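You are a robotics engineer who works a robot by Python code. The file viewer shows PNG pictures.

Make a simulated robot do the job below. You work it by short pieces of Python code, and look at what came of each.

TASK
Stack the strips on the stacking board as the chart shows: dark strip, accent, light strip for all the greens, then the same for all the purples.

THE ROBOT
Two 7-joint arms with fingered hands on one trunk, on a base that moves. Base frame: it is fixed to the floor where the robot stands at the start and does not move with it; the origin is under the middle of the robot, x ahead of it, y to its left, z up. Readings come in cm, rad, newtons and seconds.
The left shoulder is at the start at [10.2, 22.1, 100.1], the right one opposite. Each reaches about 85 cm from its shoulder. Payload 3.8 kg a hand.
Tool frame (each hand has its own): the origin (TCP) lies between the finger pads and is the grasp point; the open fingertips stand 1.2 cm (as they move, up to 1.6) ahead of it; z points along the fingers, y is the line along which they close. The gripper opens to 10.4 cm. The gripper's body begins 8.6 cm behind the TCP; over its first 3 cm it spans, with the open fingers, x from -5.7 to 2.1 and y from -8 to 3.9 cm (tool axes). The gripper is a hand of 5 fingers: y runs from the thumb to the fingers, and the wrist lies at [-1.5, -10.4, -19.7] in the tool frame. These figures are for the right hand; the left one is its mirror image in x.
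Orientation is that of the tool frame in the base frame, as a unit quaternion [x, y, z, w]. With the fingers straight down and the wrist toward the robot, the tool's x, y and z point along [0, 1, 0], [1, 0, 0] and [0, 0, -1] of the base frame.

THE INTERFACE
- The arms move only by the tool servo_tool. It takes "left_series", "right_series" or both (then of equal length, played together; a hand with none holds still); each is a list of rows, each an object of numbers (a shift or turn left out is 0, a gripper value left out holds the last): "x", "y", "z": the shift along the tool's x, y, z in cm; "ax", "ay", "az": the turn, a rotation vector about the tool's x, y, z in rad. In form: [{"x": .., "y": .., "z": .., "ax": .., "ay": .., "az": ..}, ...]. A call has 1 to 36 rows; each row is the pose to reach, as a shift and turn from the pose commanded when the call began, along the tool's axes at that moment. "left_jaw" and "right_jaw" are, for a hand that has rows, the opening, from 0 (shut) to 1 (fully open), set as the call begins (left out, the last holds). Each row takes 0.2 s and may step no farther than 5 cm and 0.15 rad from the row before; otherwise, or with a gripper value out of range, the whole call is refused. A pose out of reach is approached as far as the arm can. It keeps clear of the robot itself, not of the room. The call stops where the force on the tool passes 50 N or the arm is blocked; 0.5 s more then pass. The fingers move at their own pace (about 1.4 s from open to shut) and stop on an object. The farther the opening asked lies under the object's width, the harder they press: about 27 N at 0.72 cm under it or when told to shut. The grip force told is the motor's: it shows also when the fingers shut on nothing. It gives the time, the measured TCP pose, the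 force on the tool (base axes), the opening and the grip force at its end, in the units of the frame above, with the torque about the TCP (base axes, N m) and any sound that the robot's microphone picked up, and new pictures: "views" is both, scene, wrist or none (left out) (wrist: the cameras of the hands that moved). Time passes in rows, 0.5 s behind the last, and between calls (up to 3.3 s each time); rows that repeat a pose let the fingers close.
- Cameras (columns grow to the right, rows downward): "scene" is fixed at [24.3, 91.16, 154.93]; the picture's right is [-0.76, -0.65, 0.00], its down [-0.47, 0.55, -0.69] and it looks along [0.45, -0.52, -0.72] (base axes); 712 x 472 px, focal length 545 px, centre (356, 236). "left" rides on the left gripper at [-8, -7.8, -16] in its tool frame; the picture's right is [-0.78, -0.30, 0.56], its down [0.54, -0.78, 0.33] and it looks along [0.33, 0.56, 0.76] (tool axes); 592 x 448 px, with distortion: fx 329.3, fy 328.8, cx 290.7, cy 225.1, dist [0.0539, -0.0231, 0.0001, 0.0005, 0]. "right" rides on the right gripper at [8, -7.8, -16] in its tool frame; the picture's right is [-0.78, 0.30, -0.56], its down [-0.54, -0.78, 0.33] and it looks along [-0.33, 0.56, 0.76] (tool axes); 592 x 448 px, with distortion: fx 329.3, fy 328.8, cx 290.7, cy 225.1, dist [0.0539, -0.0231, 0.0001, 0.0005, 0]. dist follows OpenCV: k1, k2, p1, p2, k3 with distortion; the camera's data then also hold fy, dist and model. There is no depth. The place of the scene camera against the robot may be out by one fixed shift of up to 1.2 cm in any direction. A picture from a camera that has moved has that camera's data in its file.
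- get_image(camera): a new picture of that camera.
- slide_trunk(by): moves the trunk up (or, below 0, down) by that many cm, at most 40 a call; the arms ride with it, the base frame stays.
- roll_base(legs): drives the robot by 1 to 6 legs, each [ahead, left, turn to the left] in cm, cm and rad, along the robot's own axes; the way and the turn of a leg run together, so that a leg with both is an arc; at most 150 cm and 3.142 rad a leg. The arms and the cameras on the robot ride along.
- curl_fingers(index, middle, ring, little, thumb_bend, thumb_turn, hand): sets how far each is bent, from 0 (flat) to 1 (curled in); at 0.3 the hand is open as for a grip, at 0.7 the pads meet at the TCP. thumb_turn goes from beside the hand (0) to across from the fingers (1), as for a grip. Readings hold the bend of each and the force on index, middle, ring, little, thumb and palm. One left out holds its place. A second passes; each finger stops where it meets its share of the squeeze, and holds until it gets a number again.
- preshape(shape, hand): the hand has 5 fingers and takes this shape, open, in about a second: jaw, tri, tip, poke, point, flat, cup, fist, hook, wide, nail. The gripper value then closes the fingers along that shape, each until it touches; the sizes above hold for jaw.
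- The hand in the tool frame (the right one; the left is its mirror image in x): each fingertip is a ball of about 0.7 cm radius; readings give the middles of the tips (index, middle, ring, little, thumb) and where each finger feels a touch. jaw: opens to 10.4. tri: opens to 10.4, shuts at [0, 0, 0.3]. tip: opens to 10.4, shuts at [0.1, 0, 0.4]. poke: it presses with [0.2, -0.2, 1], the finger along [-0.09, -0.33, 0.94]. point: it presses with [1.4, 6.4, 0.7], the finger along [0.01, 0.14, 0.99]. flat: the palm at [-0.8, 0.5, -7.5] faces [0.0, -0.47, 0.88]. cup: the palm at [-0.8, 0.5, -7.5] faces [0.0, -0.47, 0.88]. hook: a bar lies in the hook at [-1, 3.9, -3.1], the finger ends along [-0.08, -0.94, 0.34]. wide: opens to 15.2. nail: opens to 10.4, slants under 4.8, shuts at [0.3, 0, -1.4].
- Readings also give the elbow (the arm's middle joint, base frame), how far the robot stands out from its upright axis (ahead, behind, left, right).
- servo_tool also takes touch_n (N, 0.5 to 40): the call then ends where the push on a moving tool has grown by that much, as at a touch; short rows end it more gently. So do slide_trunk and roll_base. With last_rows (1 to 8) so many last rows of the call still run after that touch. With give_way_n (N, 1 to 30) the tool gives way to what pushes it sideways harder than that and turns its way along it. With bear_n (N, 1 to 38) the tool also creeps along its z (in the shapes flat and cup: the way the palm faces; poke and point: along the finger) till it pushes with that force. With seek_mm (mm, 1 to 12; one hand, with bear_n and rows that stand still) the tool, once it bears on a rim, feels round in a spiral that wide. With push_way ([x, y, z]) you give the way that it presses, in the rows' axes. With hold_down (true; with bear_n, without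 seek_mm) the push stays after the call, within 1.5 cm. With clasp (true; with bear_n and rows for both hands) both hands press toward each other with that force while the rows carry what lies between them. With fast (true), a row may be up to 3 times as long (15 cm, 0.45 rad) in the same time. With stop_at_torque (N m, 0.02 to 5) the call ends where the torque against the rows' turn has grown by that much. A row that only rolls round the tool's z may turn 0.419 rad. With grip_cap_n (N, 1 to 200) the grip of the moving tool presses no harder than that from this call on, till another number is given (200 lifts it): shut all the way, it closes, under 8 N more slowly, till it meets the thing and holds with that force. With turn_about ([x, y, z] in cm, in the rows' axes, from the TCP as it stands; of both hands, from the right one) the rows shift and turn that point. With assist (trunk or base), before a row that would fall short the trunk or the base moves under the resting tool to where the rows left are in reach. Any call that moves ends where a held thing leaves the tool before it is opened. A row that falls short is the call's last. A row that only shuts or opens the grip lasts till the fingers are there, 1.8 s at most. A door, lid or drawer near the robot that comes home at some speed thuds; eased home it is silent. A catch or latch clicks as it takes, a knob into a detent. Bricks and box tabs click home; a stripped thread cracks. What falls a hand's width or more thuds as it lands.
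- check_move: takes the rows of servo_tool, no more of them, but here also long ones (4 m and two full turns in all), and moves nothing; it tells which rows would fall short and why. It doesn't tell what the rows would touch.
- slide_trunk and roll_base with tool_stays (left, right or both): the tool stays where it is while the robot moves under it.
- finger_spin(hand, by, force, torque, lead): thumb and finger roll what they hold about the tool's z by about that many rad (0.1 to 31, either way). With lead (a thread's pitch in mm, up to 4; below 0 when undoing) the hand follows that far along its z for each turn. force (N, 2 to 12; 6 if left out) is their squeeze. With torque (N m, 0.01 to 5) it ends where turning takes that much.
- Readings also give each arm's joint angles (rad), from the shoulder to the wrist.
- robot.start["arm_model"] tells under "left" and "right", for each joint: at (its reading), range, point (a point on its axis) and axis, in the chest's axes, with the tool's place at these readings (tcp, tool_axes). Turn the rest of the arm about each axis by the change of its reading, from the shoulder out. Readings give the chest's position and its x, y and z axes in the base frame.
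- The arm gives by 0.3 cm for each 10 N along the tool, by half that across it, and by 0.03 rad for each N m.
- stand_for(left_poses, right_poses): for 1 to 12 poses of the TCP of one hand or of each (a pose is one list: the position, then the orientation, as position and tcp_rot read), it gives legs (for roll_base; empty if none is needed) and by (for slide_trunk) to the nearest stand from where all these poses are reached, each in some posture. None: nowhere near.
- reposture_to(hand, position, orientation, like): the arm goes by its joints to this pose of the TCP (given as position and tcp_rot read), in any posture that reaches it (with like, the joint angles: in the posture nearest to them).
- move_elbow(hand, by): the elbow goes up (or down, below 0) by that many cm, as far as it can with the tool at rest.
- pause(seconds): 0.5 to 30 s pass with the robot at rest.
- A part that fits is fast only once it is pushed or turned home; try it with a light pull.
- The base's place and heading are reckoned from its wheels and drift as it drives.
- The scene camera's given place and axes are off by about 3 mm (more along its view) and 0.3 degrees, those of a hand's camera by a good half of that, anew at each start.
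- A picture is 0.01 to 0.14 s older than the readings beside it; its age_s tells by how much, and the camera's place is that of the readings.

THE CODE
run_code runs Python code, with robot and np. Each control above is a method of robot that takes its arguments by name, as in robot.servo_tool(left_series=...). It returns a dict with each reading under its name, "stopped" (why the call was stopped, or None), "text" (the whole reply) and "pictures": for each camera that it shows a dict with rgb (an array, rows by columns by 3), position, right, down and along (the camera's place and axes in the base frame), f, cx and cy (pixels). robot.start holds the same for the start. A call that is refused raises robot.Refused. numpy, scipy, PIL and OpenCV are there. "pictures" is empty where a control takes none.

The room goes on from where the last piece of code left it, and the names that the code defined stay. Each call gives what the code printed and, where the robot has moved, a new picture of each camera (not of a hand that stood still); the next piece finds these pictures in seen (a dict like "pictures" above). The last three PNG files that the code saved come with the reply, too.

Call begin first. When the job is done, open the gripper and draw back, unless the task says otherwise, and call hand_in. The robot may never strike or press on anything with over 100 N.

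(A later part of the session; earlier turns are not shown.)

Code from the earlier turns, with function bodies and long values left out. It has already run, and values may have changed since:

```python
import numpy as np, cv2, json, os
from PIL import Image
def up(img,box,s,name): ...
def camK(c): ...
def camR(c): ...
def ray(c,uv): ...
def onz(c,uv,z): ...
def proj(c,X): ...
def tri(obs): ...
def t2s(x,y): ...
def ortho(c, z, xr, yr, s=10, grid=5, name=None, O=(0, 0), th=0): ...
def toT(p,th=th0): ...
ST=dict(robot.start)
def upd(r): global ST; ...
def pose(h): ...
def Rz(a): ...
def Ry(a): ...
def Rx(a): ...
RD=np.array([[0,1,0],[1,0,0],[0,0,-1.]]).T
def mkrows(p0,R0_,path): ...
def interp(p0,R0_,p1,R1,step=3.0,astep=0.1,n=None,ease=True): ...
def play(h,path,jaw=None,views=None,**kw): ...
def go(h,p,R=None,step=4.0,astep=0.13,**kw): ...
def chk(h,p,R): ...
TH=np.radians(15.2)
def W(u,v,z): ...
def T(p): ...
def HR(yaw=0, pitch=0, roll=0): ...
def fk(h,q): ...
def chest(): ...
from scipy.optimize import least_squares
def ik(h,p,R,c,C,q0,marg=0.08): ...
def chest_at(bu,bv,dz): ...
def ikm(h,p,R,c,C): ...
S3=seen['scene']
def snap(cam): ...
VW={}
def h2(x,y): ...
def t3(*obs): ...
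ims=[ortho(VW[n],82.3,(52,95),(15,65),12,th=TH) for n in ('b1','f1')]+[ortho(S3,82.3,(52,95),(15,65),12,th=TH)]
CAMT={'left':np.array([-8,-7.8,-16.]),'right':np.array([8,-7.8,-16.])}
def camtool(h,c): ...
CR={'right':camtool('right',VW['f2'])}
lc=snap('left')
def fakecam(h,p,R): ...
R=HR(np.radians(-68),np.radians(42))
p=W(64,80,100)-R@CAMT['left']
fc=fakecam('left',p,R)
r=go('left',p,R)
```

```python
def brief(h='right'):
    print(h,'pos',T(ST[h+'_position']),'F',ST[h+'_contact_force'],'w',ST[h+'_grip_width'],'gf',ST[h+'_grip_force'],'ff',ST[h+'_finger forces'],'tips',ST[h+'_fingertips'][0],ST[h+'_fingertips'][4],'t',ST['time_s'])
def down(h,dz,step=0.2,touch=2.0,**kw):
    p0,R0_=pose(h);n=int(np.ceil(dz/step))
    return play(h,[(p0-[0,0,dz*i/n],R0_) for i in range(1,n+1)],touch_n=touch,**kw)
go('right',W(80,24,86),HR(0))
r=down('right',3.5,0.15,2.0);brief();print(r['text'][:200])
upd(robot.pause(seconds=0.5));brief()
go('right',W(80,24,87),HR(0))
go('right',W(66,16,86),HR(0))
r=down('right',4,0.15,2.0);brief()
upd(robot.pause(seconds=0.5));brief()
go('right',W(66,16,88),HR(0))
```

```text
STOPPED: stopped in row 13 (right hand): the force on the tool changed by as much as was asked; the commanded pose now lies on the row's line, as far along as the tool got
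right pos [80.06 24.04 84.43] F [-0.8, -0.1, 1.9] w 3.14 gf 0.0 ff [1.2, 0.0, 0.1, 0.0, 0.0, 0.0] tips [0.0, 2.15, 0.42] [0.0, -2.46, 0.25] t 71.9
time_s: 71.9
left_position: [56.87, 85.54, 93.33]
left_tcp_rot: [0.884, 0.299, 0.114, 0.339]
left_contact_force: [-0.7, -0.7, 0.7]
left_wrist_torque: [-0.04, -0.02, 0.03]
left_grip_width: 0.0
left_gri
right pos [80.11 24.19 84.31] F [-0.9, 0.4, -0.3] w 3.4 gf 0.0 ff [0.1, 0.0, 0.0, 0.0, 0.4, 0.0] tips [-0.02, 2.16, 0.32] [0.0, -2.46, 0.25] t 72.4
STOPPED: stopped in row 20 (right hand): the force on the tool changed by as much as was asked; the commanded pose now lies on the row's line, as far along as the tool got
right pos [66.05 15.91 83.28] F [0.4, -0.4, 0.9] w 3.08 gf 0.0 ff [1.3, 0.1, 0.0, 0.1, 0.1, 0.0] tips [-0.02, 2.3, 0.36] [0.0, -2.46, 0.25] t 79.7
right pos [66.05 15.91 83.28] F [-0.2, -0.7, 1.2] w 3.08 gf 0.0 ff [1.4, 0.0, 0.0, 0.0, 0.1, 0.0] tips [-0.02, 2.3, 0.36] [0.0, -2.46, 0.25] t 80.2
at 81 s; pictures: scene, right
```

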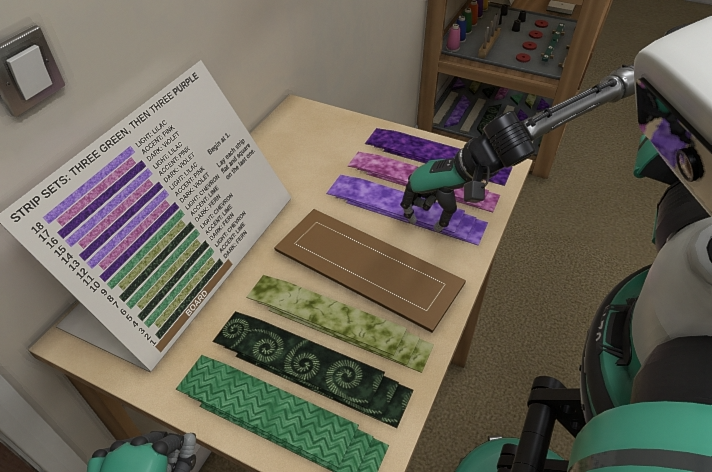

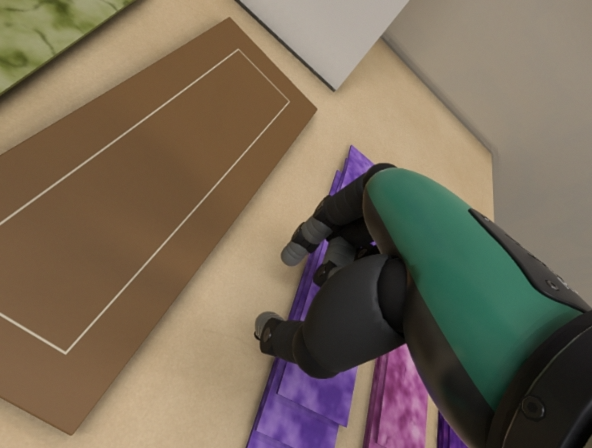

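```python
ZT=82.2;ZB=83.2
VW['b2']=seen['right']
print(T(onz(VW['b2'],[(238.3,49.3),(289.3,101),(66.3,352.7)],ZB)))
print(T(onz(VW['b1'],[h2(400,290),h2(484,364),h2(123,800)],ZB)))
go('right',W(72,22,92),HR(0))
go('right',W(84,45.8,90),HR(0))
go('right',W(86.5,45.8,86),HR(0))
lc=snap('left');rc=snap('right')
up(lc['rgb'],(300,130,480,350),5,'l.png');up(rc['rgb'],(140,160,400,420),4,'r.png')
```

```text
[[86.35 26.14 83.2 ]
 [85.52 19.76 83.2 ]
 [59.11 23.5  83.2 ]]
[[86.33 26.18 83.2 ]
 [85.43 19.73 83.2 ]
 [59.03 23.57 83.2 ]]
at 86 s; pictures: scene, right, l.png, r.png
```

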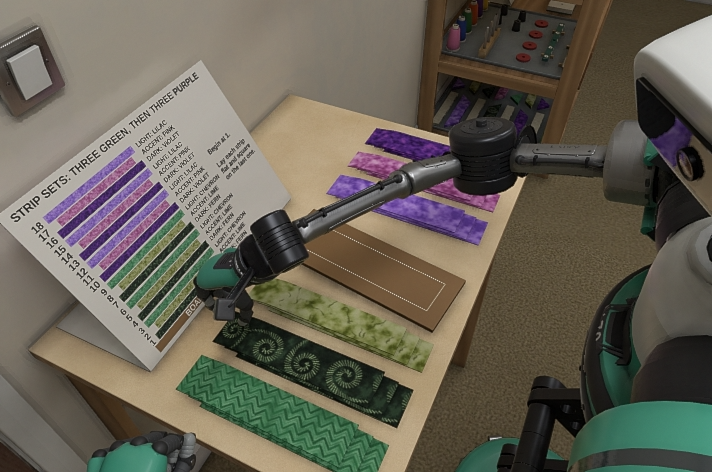

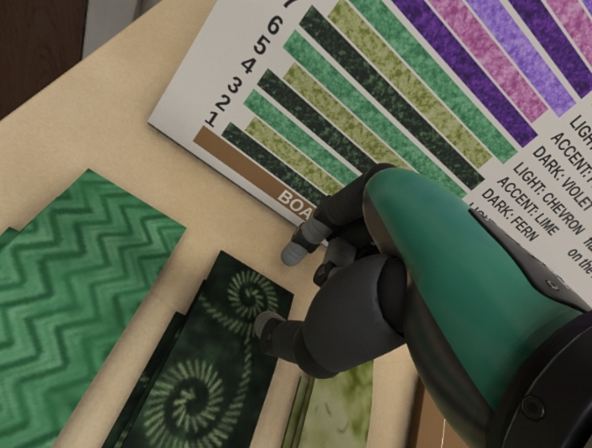

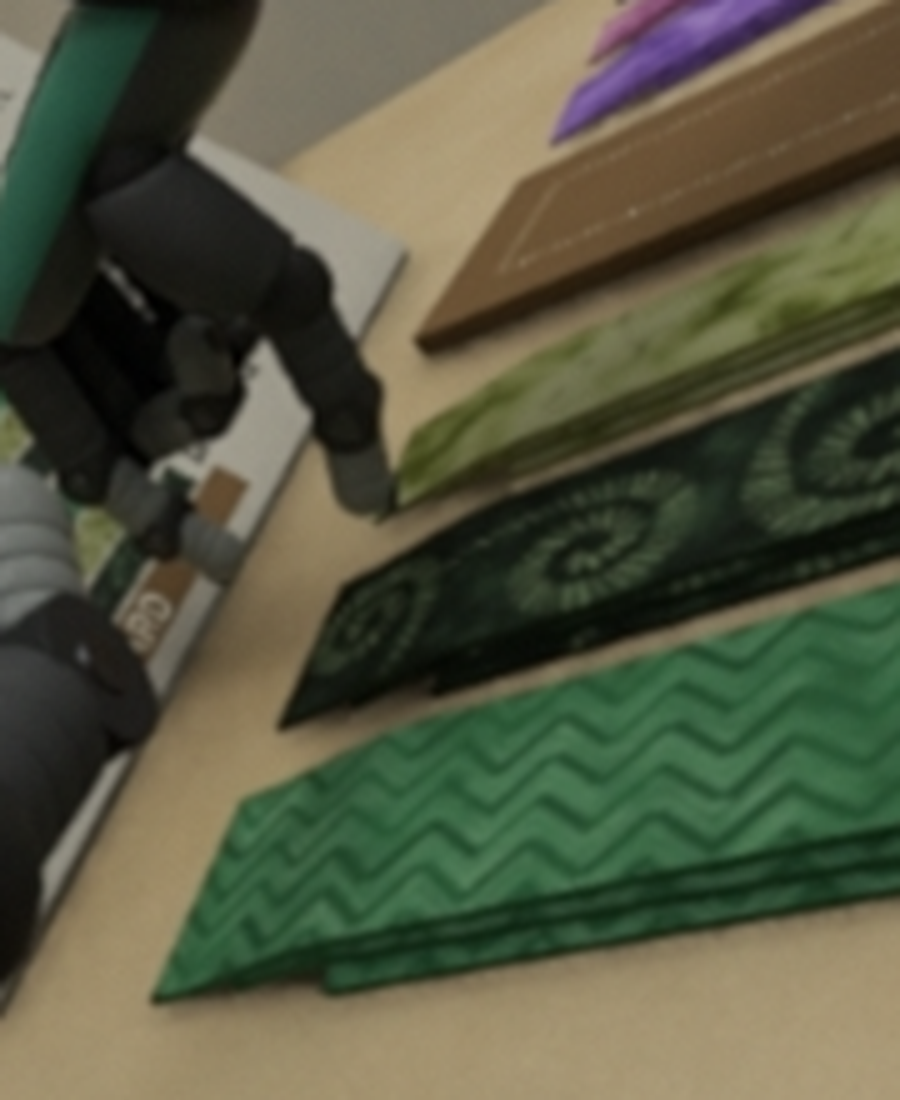

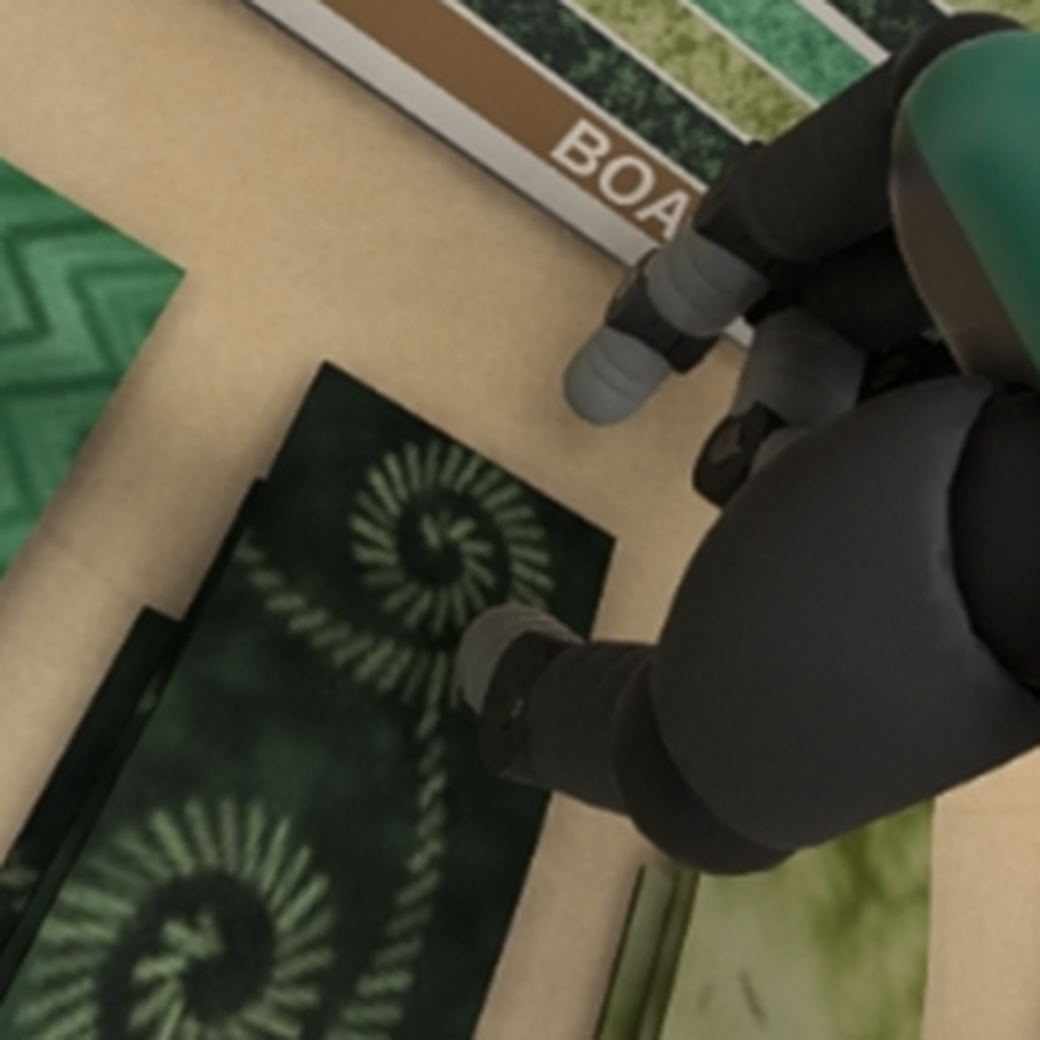

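```python
def HX(yaw=0,tilt=0.5,lev=0.0):
    # pinch across the strip: tool y to the left, fingers swung forward by tilt
    return Rz(TH+yaw)@Ry(-tilt)@Rx(lev)@Rz(np.pi/2)@RD
go('right',W(82,44,92),HR(0))
c,C=chest();q0=np.array(ST['right_joint angles'])
for tilt in (0.3,0.5,0.7):
    for tp in [(87,55,83.5),(87,46,83.5),(85,23,84),(85,23,91),(87,-10,83.5),(70,55,112),(64,26,118),(70,-10,112)]:
        q,e=ik('right',W(*tp),HX(0,tilt),c,C,np.array([1.2,0.6,-1.0,1.2,0.8,-1.2,0.]));print(tilt,tp,q,round(e,2))
```

```text
0.3 (87, 55, 83.5) [ 1.25 -0.11 -0.98  0.8   1.14 -1.03 -1.03] 0.0
0.3 (87, 46, 83.5) [ 1.18  0.16 -0.97  1.09  1.22 -1.09 -1.04] 0.0
0.3 (85, 23, 84) [ 0.99  0.66 -0.72  1.37  1.46 -1.25 -1.31] 0.0
0.3 (85, 23, 91) [ 1.09  0.68 -0.69  1.42  1.48 -1.37 -1.22] 0.0
0.3 (87, -10, 83.5) [ 1.47  0.72 -1.21  0.19  2.03 -1.51 -2.29] 3.25
0.3 (70, 55, 112) [ 1.59  0.07 -0.91  1.62  1.28 -1.53 -0.27] 0.0
0.3 (64, 26, 118) [ 1.43  0.8  -0.41  2.04  1.84 -1.8  -0.44] 0.0
0.3 (70, -10, 112) [ 1.69  1.34 -0.93  1.13  2.03 -1.93 -1.63] 0.0
0.5 (87, 55, 83.5) [ 1.21  0.02 -1.14  1.07  1.03 -0.86 -0.88] 0.0
0.5 (87, 46, 83.5) [ 1.15  0.29 -1.09  1.3   1.11 -0.9  -0.95] 0.0
0.5 (85, 23, 84) [ 0.9   0.78 -0.74  1.55  1.44 -1.03 -1.35] 0.0
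0.5 (85, 23, 91) [ 0.99  0.79 -0.7   1.61  1.45 -1.15 -1.25] 0.0
0.5 (87, -10, 83.5) [ 1.39  0.73 -0.91  0.19  1.89 -1.46 -2.44] 1.11
0.5 (70, 55, 112) [ 1.59  0.13 -0.98  1.77  1.14 -1.47 -0.26] 0.0
0.5 (64, 26, 118) [ 1.37  0.87 -0.35  2.18  1.76 -1.7  -0.51] 0.0
0.5 (70, -10, 112) [ 1.27  1.48 -0.57  1.31  2.13 -1.73 -1.73] 0.0
0.7 (87, 55, 83.5) [ 1.22  0.12 -1.29  1.24  0.83 -0.69 -0.69] 0.0
0.7 (87, 46, 83.5) [ 1.17  0.39 -1.24  1.45  0.93 -0.69 -0.79] 0.0
0.7 (85, 23, 84) [ 0.83  0.89 -0.8   1.68  1.41 -0.77 -1.39] 0.0
0.7 (85, 23, 91) [ 0.92  0.91 -0.74  1.76  1.42 -0.9  -1.29] 0.0
0.7 (87, -10, 83.5) [ 1.08  0.78 -0.27  0.51  1.59 -1.43 -2.47] 0.0
0.7 (70, 55, 112) [ 1.59  0.17 -1.04  1.91  0.98 -1.42 -0.23] 0.0
0.7 (64, 26, 118) [ 1.25  0.93 -0.24  2.33  1.66 -1.6  -0.58] 0.0
0.7 (70, -10, 112) [ 1.58  1.68 -1.03  1.45  2.32 -1.47 -1.92] 0.0
at 87 s; pictures: scene, right
```

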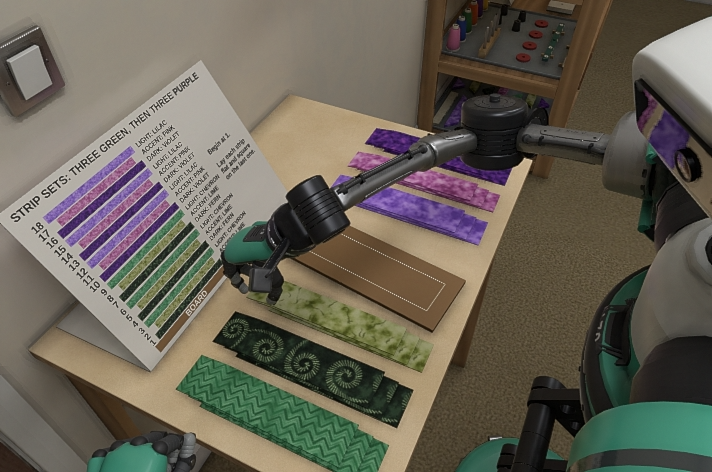

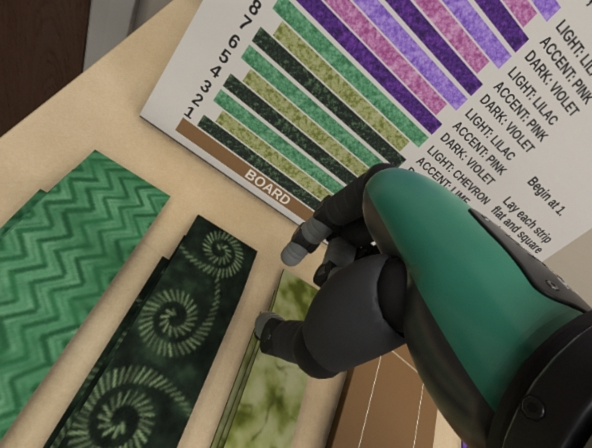

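```python
def look(cams=('left','right'),pt=None,half=(60,110),s=(7,4)):
    ims=[]
    for cam,hf,sc in zip(cams,half,s):
        c=snap(cam);VW['last_'+cam]=c
        uv=proj(c,pose('right')[0] if pt is None else pt)[0].astype(int)
        H_,W_=c['rgb'].shape[:2]
        x0=int(np.clip(uv[0]-hf,0,W_-2*hf));y0=int(np.clip(uv[1]-hf,0,H_-2*hf))
        im=c['rgb'][y0:y0+2*hf,x0:x0+2*hf]
        im=(255*(im/255.)**0.7).astype(np.uint8)
        ims.append(cv2.resize(im,(800,800),interpolation=cv2.INTER_CUBIC))
    return np.hstack(ims)
def save(im,n): Image.fromarray(im).save(n)
RP=HX(0,0.35,0.025)
go('right',W(80,45.9,92),RP)
go('right',W(87.1,45.95,86),RP)
r=down('right',3.2,0.15,1.5);brief()
save(look(),'a.png')
```

```text
STOPPED: stopped in row 21 (right hand): the force on the tool changed by as much as was asked; the commanded pose now lies on the row's line, as far along as the tool got
right pos [87.05 46.04 83.35] F [-0.1, -0.2, 2.3] w 3.05 gf 0.2 ff [0.0, 0.0, 0.0, 0.1, 0.0, 0.0] tips [-0.02, 2.3, 0.36] [0.0, -2.46, 0.25] t 96.9
at 97 s; pictures: scene, right, a.png
```

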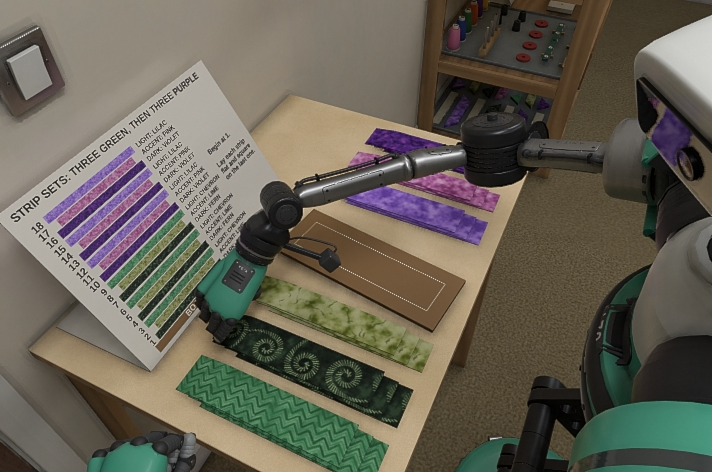

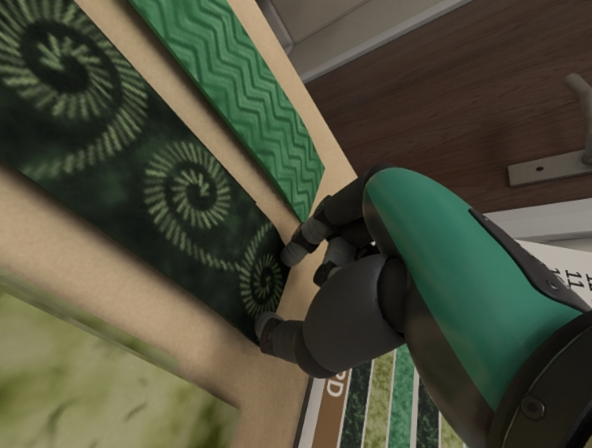

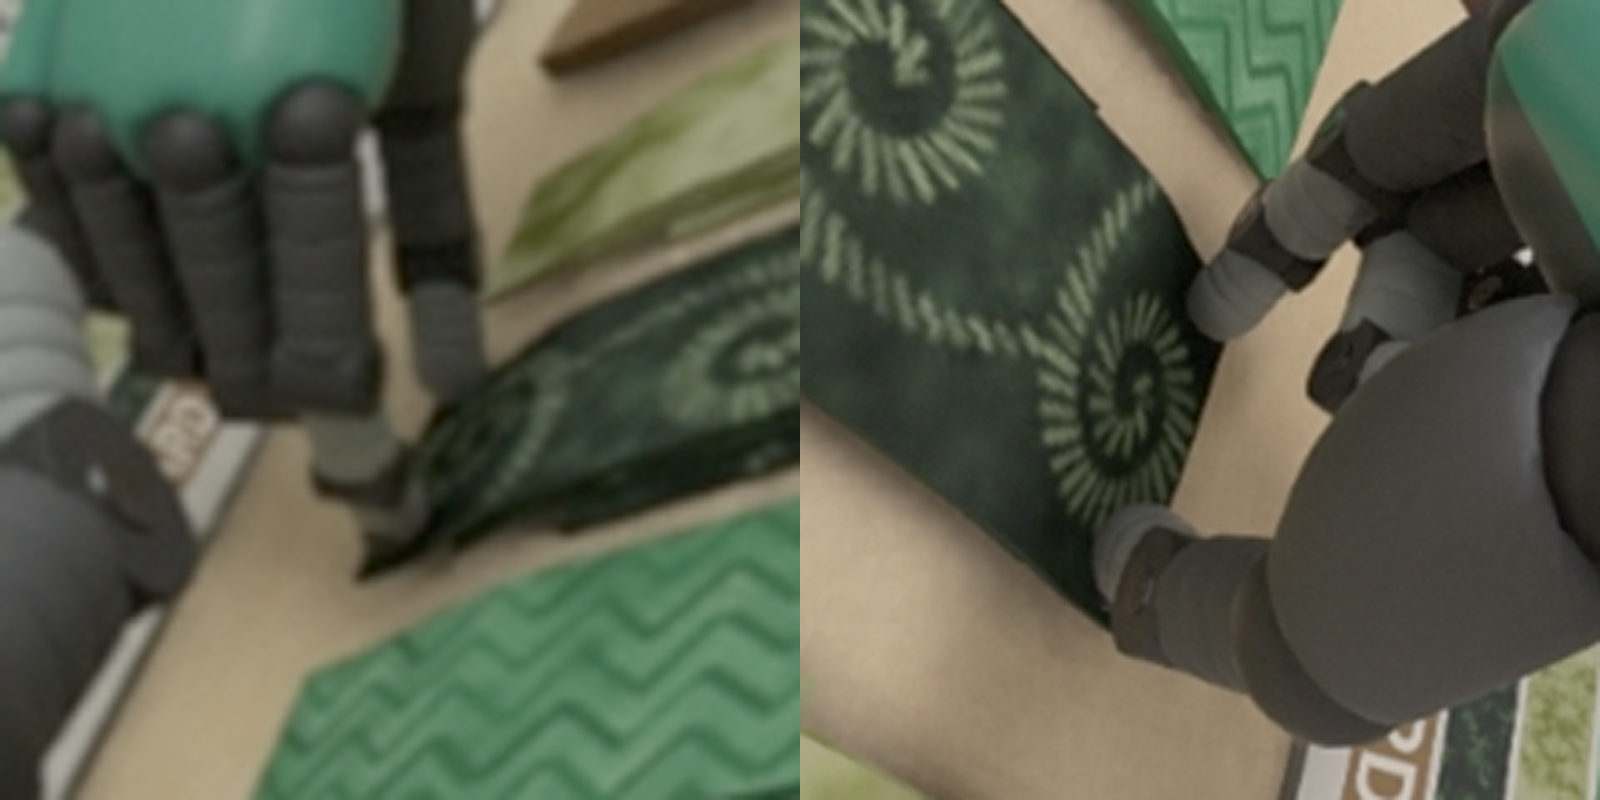

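```python
def hold(h,n,jaw=None,**kw):
    a={h+'_series':[dict(x=0,y=0,z=0)]*n}
    if jaw is not None: a[h+'_jaw']=jaw
    return upd(robot.servo_tool(**a,**kw))
def pw(h='right'): return [float(x) for x in pose(h)[1].T@np.array([0,0,-1.])]
r=hold('right',8,jaw=0.0,bear_n=2.0,push_way=pw(),grip_cap_n=6)
brief();print(r['text'][-300:])
save(look(),'a.png')
```

```text
right pos [87.15 46.05 83.44] F [0.2, -0.2, 1.9] w 0.0 gf 5.9 ff [0.0, 0.1, 0.0, 0.0, 0.0, 0.1] tips [0.12, 0.52, 0.39] [-0.02, -1.01, 0.31] t 99.1
 turn about the tool's z of: [2.967, -0.698]
trunk travel left (down, up): [-21.9, 23.8]
robot x, y, heading: [13.51, 46.22, 0.258]
stands out: [65.8, 37.2, 52.6, 34.9]
chest position: [14.66, 46.36, 114.57]
chest axes: [[0.9565, 0.251, -0.1484], [-0.2539, 0.9672, -0.0001], [0.1436, 0.0378, 0.9889]]
at 99 s; pictures: scene, right, a.png
```

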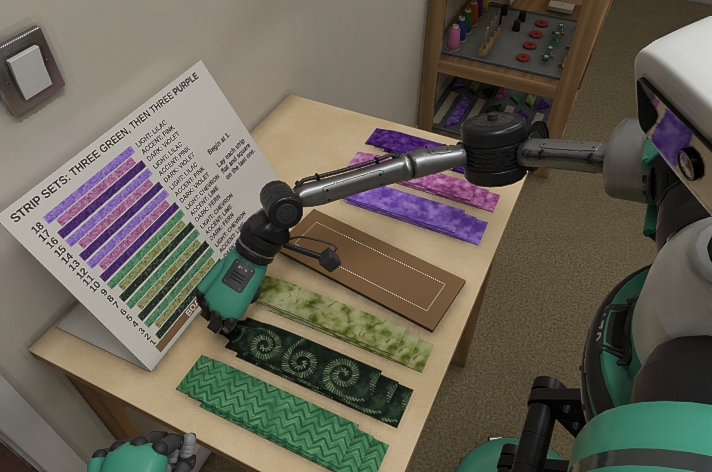

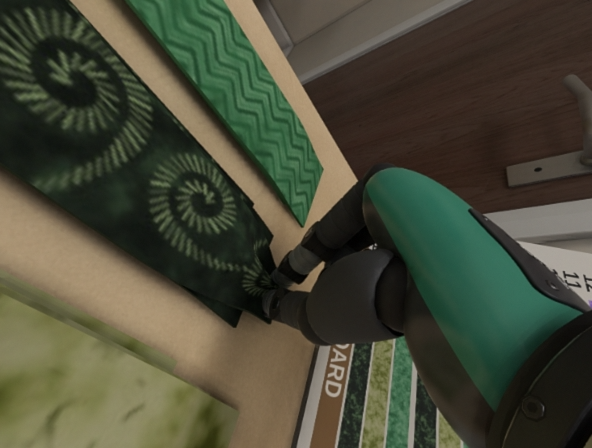

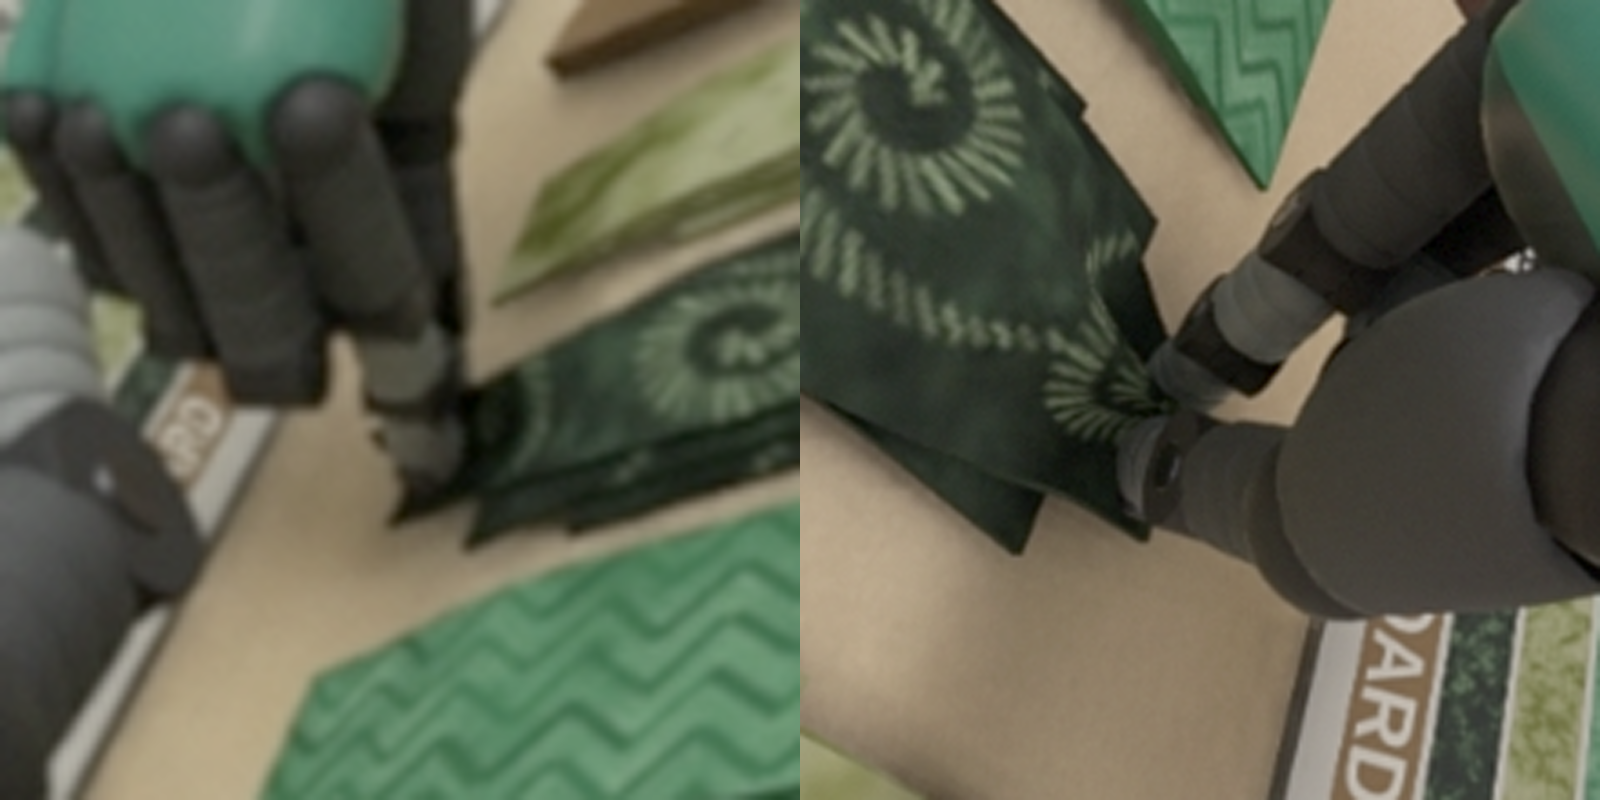

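```python
r=go('right',W(85.5,46,89),RP,step=1.2);brief()
save(look(half=(80,130)),'a.png')
```

```text
right pos [85.53 46.02 89.04] F [-0.1, 0.4, 0.0] w 0.0 gf 6.2 ff [0.0, 0.0, 0.1, 0.0, 0.1, 0.0] tips [0.12, 0.52, 0.39] [-0.02, -1.01, 0.31] t 101.1
at 101 s; pictures: scene, right, a.png
```

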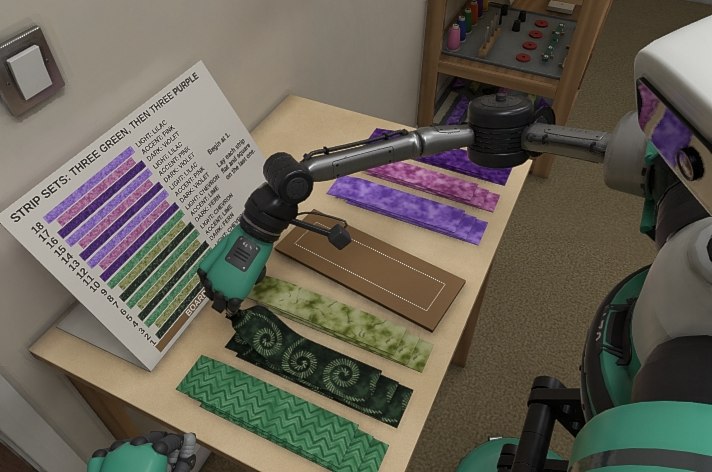

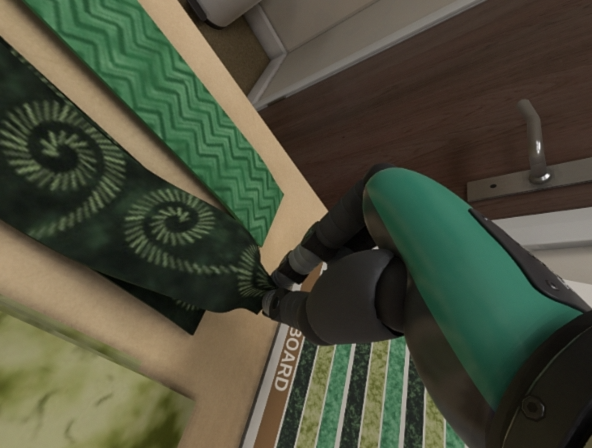

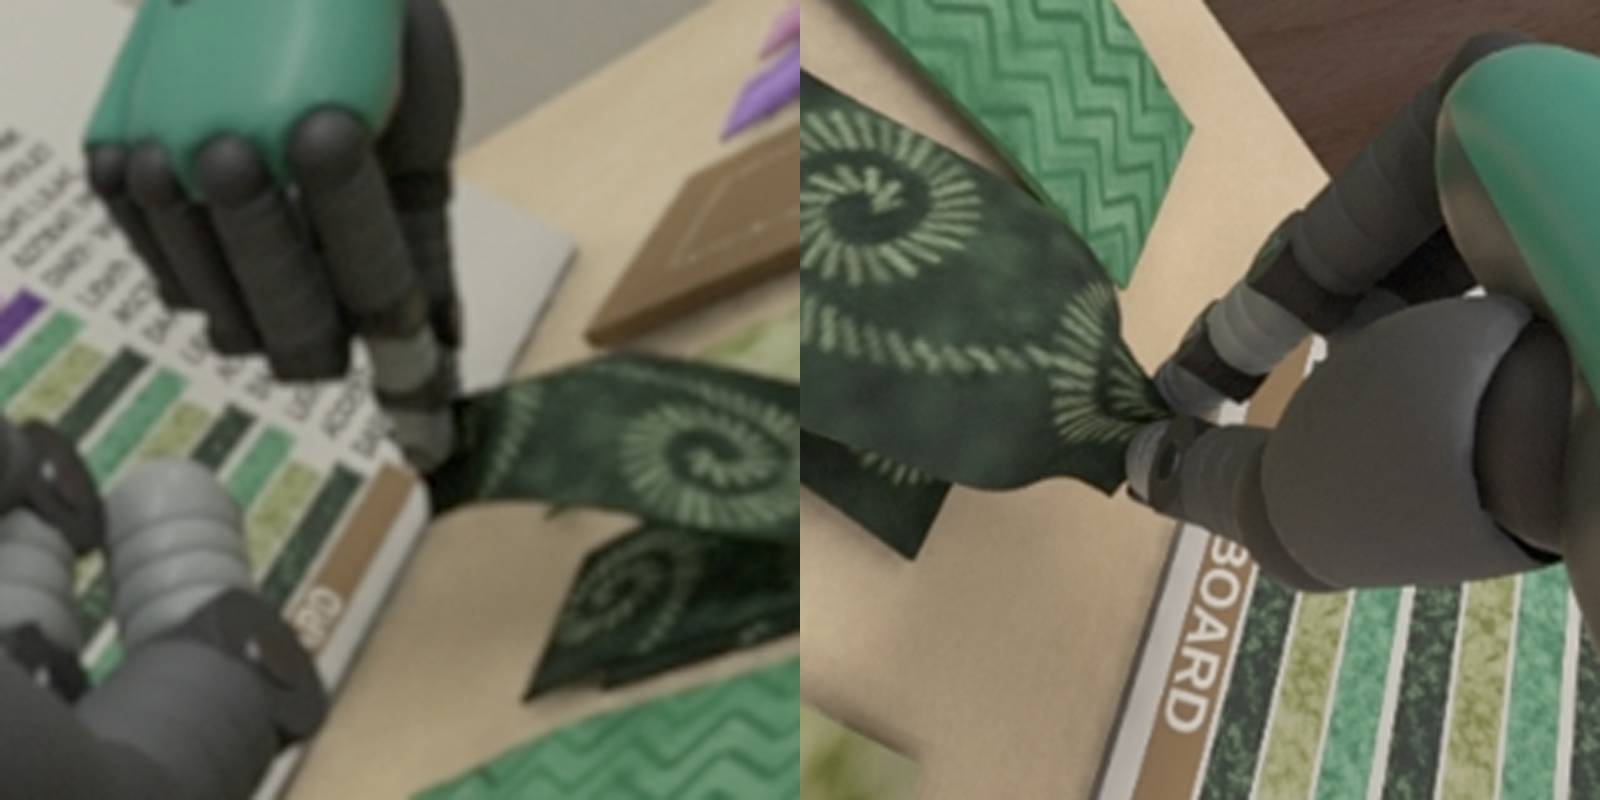

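```python
p0,_=pose('right')
path=interp(p0,RP,W(76,46,103),RP,step=1.5,ease=False)+interp(W(76,46,103),RP,W(72,46,112),RP,step=1.0,ease=False)
r=play('right',path);brief()
upd(robot.pause(seconds=1));brief()
lc=snap('left');save(cv2.resize(lc['rgb'],None,fx=2,fy=2,interpolation=cv2.INTER_CUBIC),'l.png')
```

```text
right pos [ 71.91  45.86 112.03] F [-0.7, -0.2, 0.1] w 0.0 gf 6.2 ff [0.1, 0.0, 0.1, 0.0, 0.1, 0.1] tips [0.12, 0.52, 0.39] [-0.02, -1.01, 0.31] t 105.9
right pos [ 71.96  45.85 112.08] F [0.2, 0.2, -0.2] w 0.0 gf 6.4 ff [0.0, 0.1, 0.1, 0.0, 0.0, 0.0] tips [0.12, 0.52, 0.39] [-0.02, -1.01, 0.31] t 107.1
at 107 s; pictures: scene, right, l.png
```

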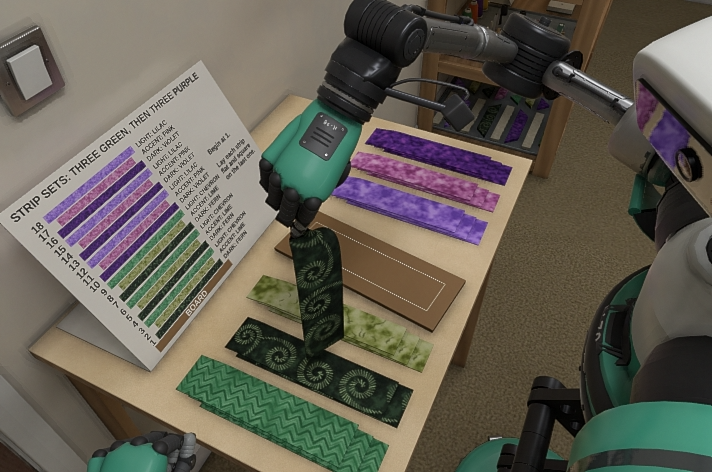

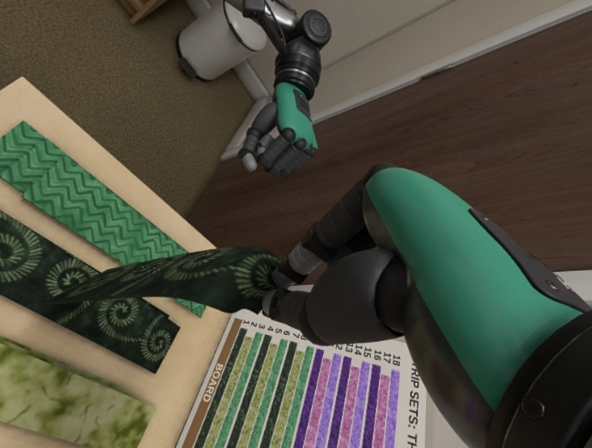

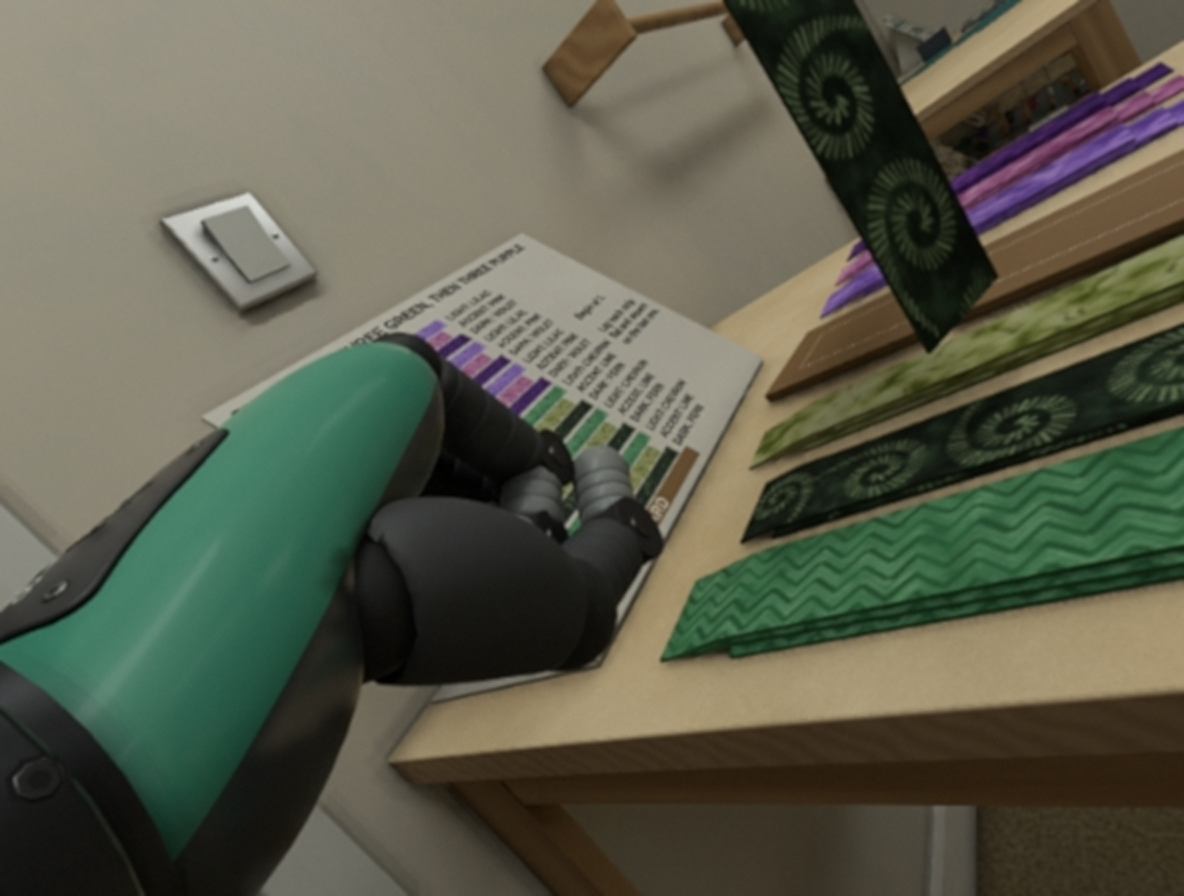

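```python
ims=[];fr=[]
for i in range(4):
    s=snap('scene');l=snap('left');fr.append((s,l))
    ims.append(np.vstack([cv2.resize(s['rgb'][200:380,260:380],None,fx=3,fy=3,interpolation=cv2.INTER_CUBIC),cv2.resize(l['rgb'][20:200,400:520],None,fx=3,fy=3,interpolation=cv2.INTER_CUBIC)]))
    upd(robot.pause(seconds=0.5))
save(np.hstack(ims),'a.png')
up(S3['rgb'],(265,195,475,340),7,'b.png')
```

```text
at 112 s; pictures: scene, a.png, b.png
```

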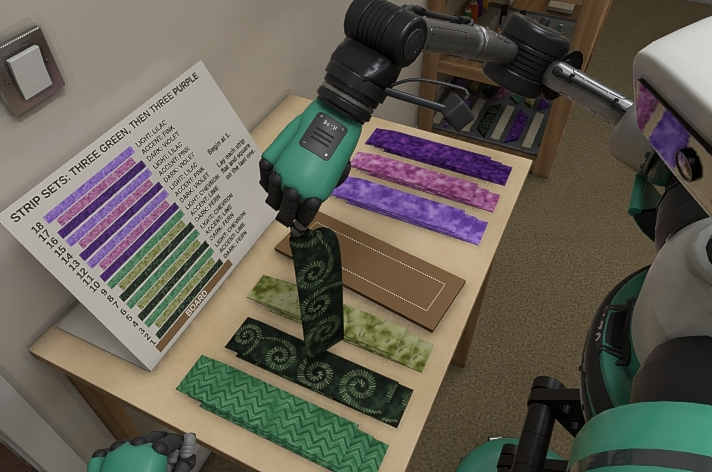

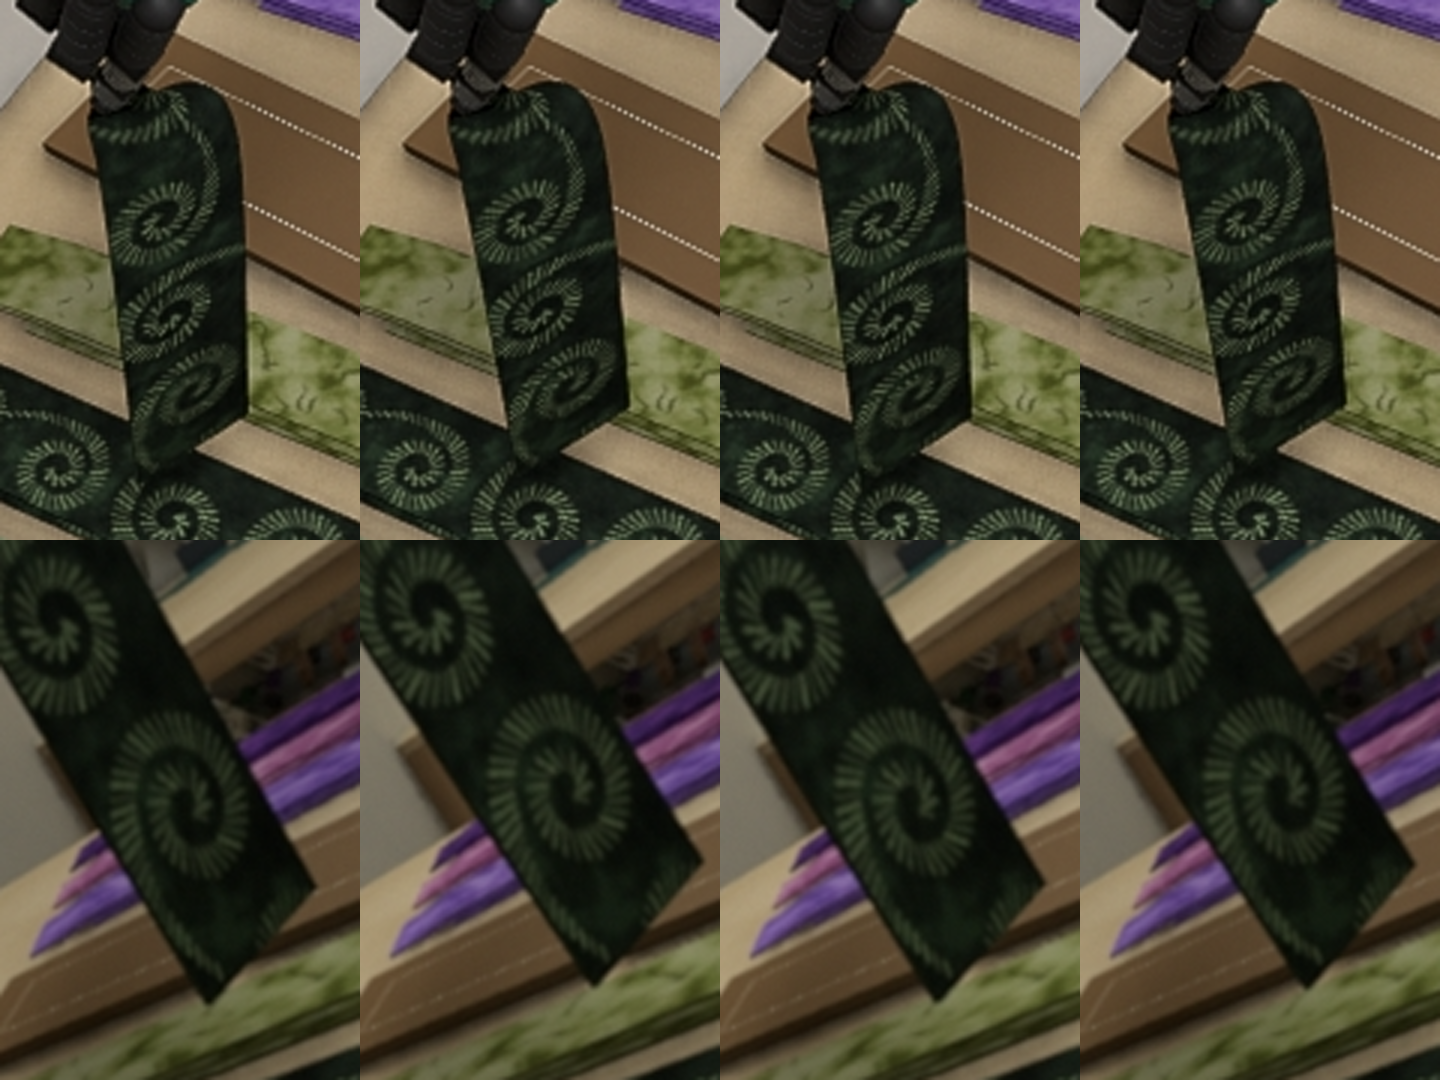

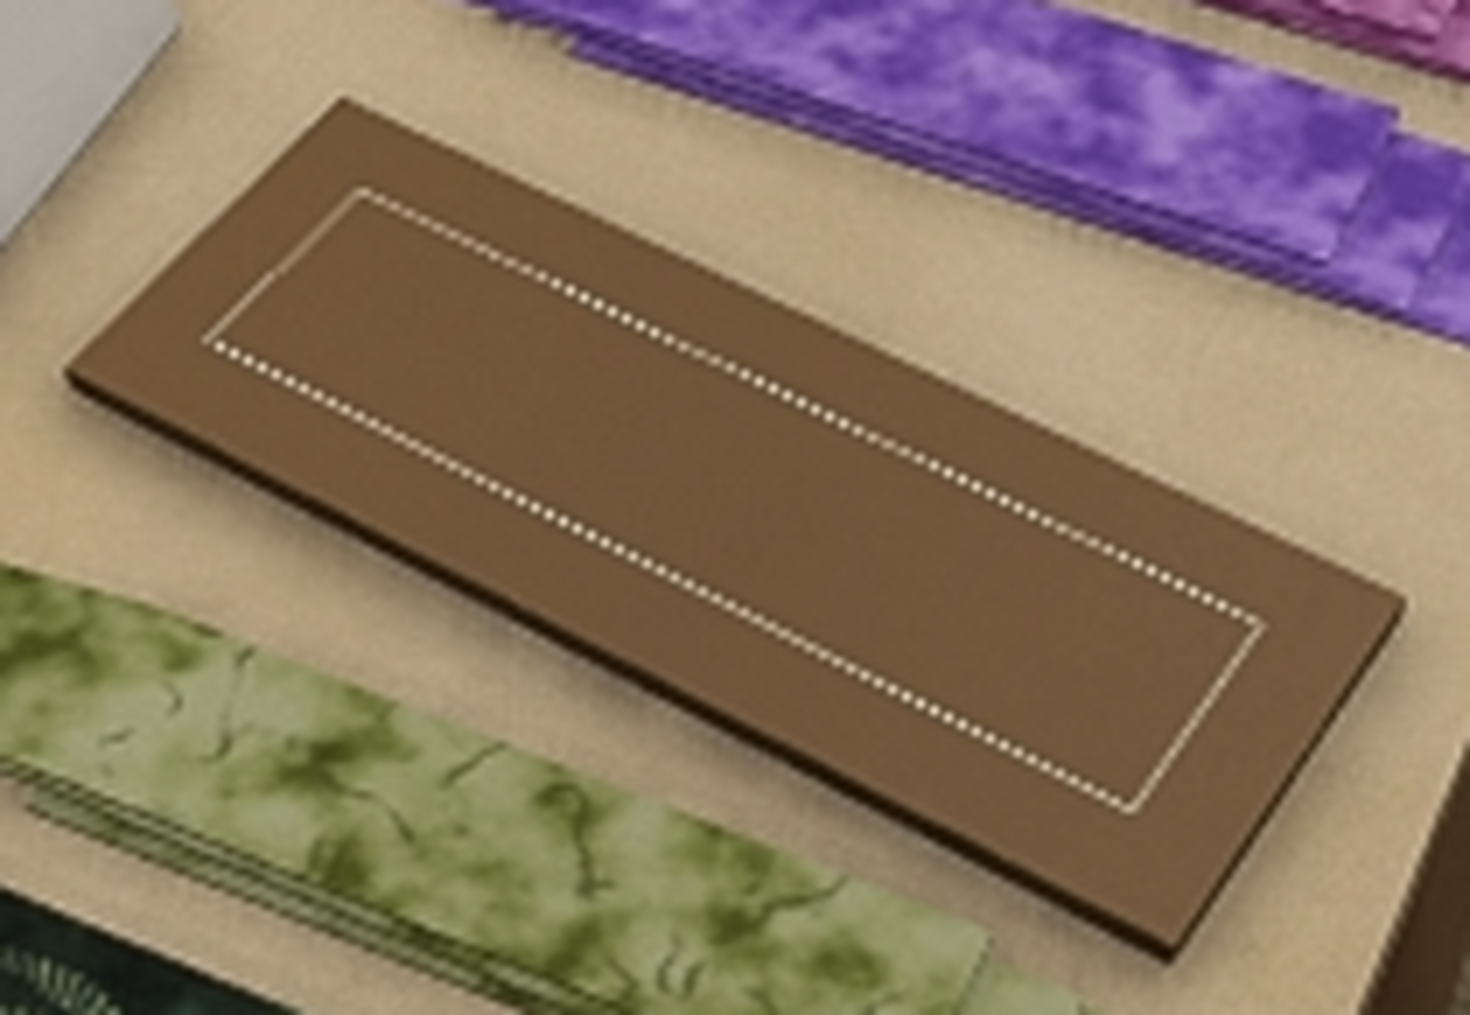

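```python
OUT=np.array([[86.34,26.16,83.2],[85.47,19.75,83.2],[59.07,23.53,83.2],[59.94,29.94,83.2]])
spx=np.array([(294.07,243.2),(316.07,221.5),(445.07,283.9),(426.2,310.4)])
ex=np.array([[88.28,39.53,82.3],[88.28,34.22,82.3],[88.35,48.98,82.3],[88.3,42.7,82.3],[88.25,57.95,82.3],[88.25,51.68,82.3]])
epx=np.array([t2s(302,724),t2s(361,648),t2s(184,880),t2s(265,775),t2s(55,1047),t2s(146,927)])
def fixs(c,d):
    c=dict(c);c['position']=np.array(c['position'])+d[:3]
    for k in ('right','down','along'): c[k]=Rz(d[3])@np.array(c[k])
    return c
allW=np.vstack([OUT,ex])@Rz(TH).T
s=least_squares(lambda d:(proj(fixs(S3,d),allW)-np.vstack([spx,epx])).ravel(),np.zeros(4));print(s.x,s.fun)
SD=s.x
def SC(c=None): return fixs(snap('scene') if c is None else c,SD)
for i,(a,b,c_,d) in enumerate([((248,414),(315,885),(138,482),(210,1003)),((628-360,404),(703-360,862),(518-360,472),(595-360,986))]):
    s_,l_=fr[i]
    f1=lambda p:(260+p[0]/3-0.33,200+p[1]/3-0.33);f2=lambda p:(400+p[0]/3-0.33,20+(p[1]-540)/3-0.33)
    A,e=tri([(SC(s_),f1(a)),(l_,f2(b))]);B,e2=tri([(SC(s_),f1(c_)),(l_,f2(d))])
    print(T(A),T(B),e,e2,np.linalg.norm(A-B))
```

```text
[ 0.63  0.43 -0.18 -0.  ] [ 0.99  0.21  0.12  0.57 -0.36 -0.22  0.44 -0.28 -0.33  0.37 -0.16 -0.21 -0.59 -0.37 -0.64 -0.14  0.26 -0.    0.32  0.16]
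[68.32 43.14 87.93] [71.34 48.57 87.83] [array([0.8, 0.4]), array([-1.7,  0.4])] [array([0.9, 0.4]), array([-1.8,  0.4])] 6.212624723843199
[67.6  42.24 87.94] [70.78 47.61 87.64] [array([1.4, 0.8]), array([-2.9,  0.7])] [array([1.1, 0.5]), array([-2.2,  0.5])] 6.24785926410115
at 112 s; pictures: none, as the robot has not moved
```

```python
print(chk('right',W(70,46,114),HX(0,1.2,0.0))[:100])
r=go('right',W(70,46,114),HX(0,1.2,0.0),astep=0.07,step=1);brief()
upd(robot.pause(seconds=1))
s_=SC();l_=snap('left')
save(np.hstack([cv2.resize(s_['rgb'][180:400,240:400],None,fx=4,fy=4,interpolation=cv2.INTER_CUBIC),cv2.resize(l_['rgb'][0:220,380:540],None,fx=4,fy=4,interpolation=cv2.INTER_CUBIC)]),'a.png')
```

```text
every row is in reach
right fingertips at the last pose, as now bent (base frame): [[55.7, 63.3, 113
right pos [ 69.98  46.11 113.79] F [-0.7, -0.6, -0.7] w 0.0 gf 6.0 ff [0.0, 0.1, 0.1, 0.0, 0.0, 0.0] tips [0.12, 0.52, 0.39] [-0.02, -1.01, 0.31] t 115.8
at 117 s; pictures: scene, right, a.png
```

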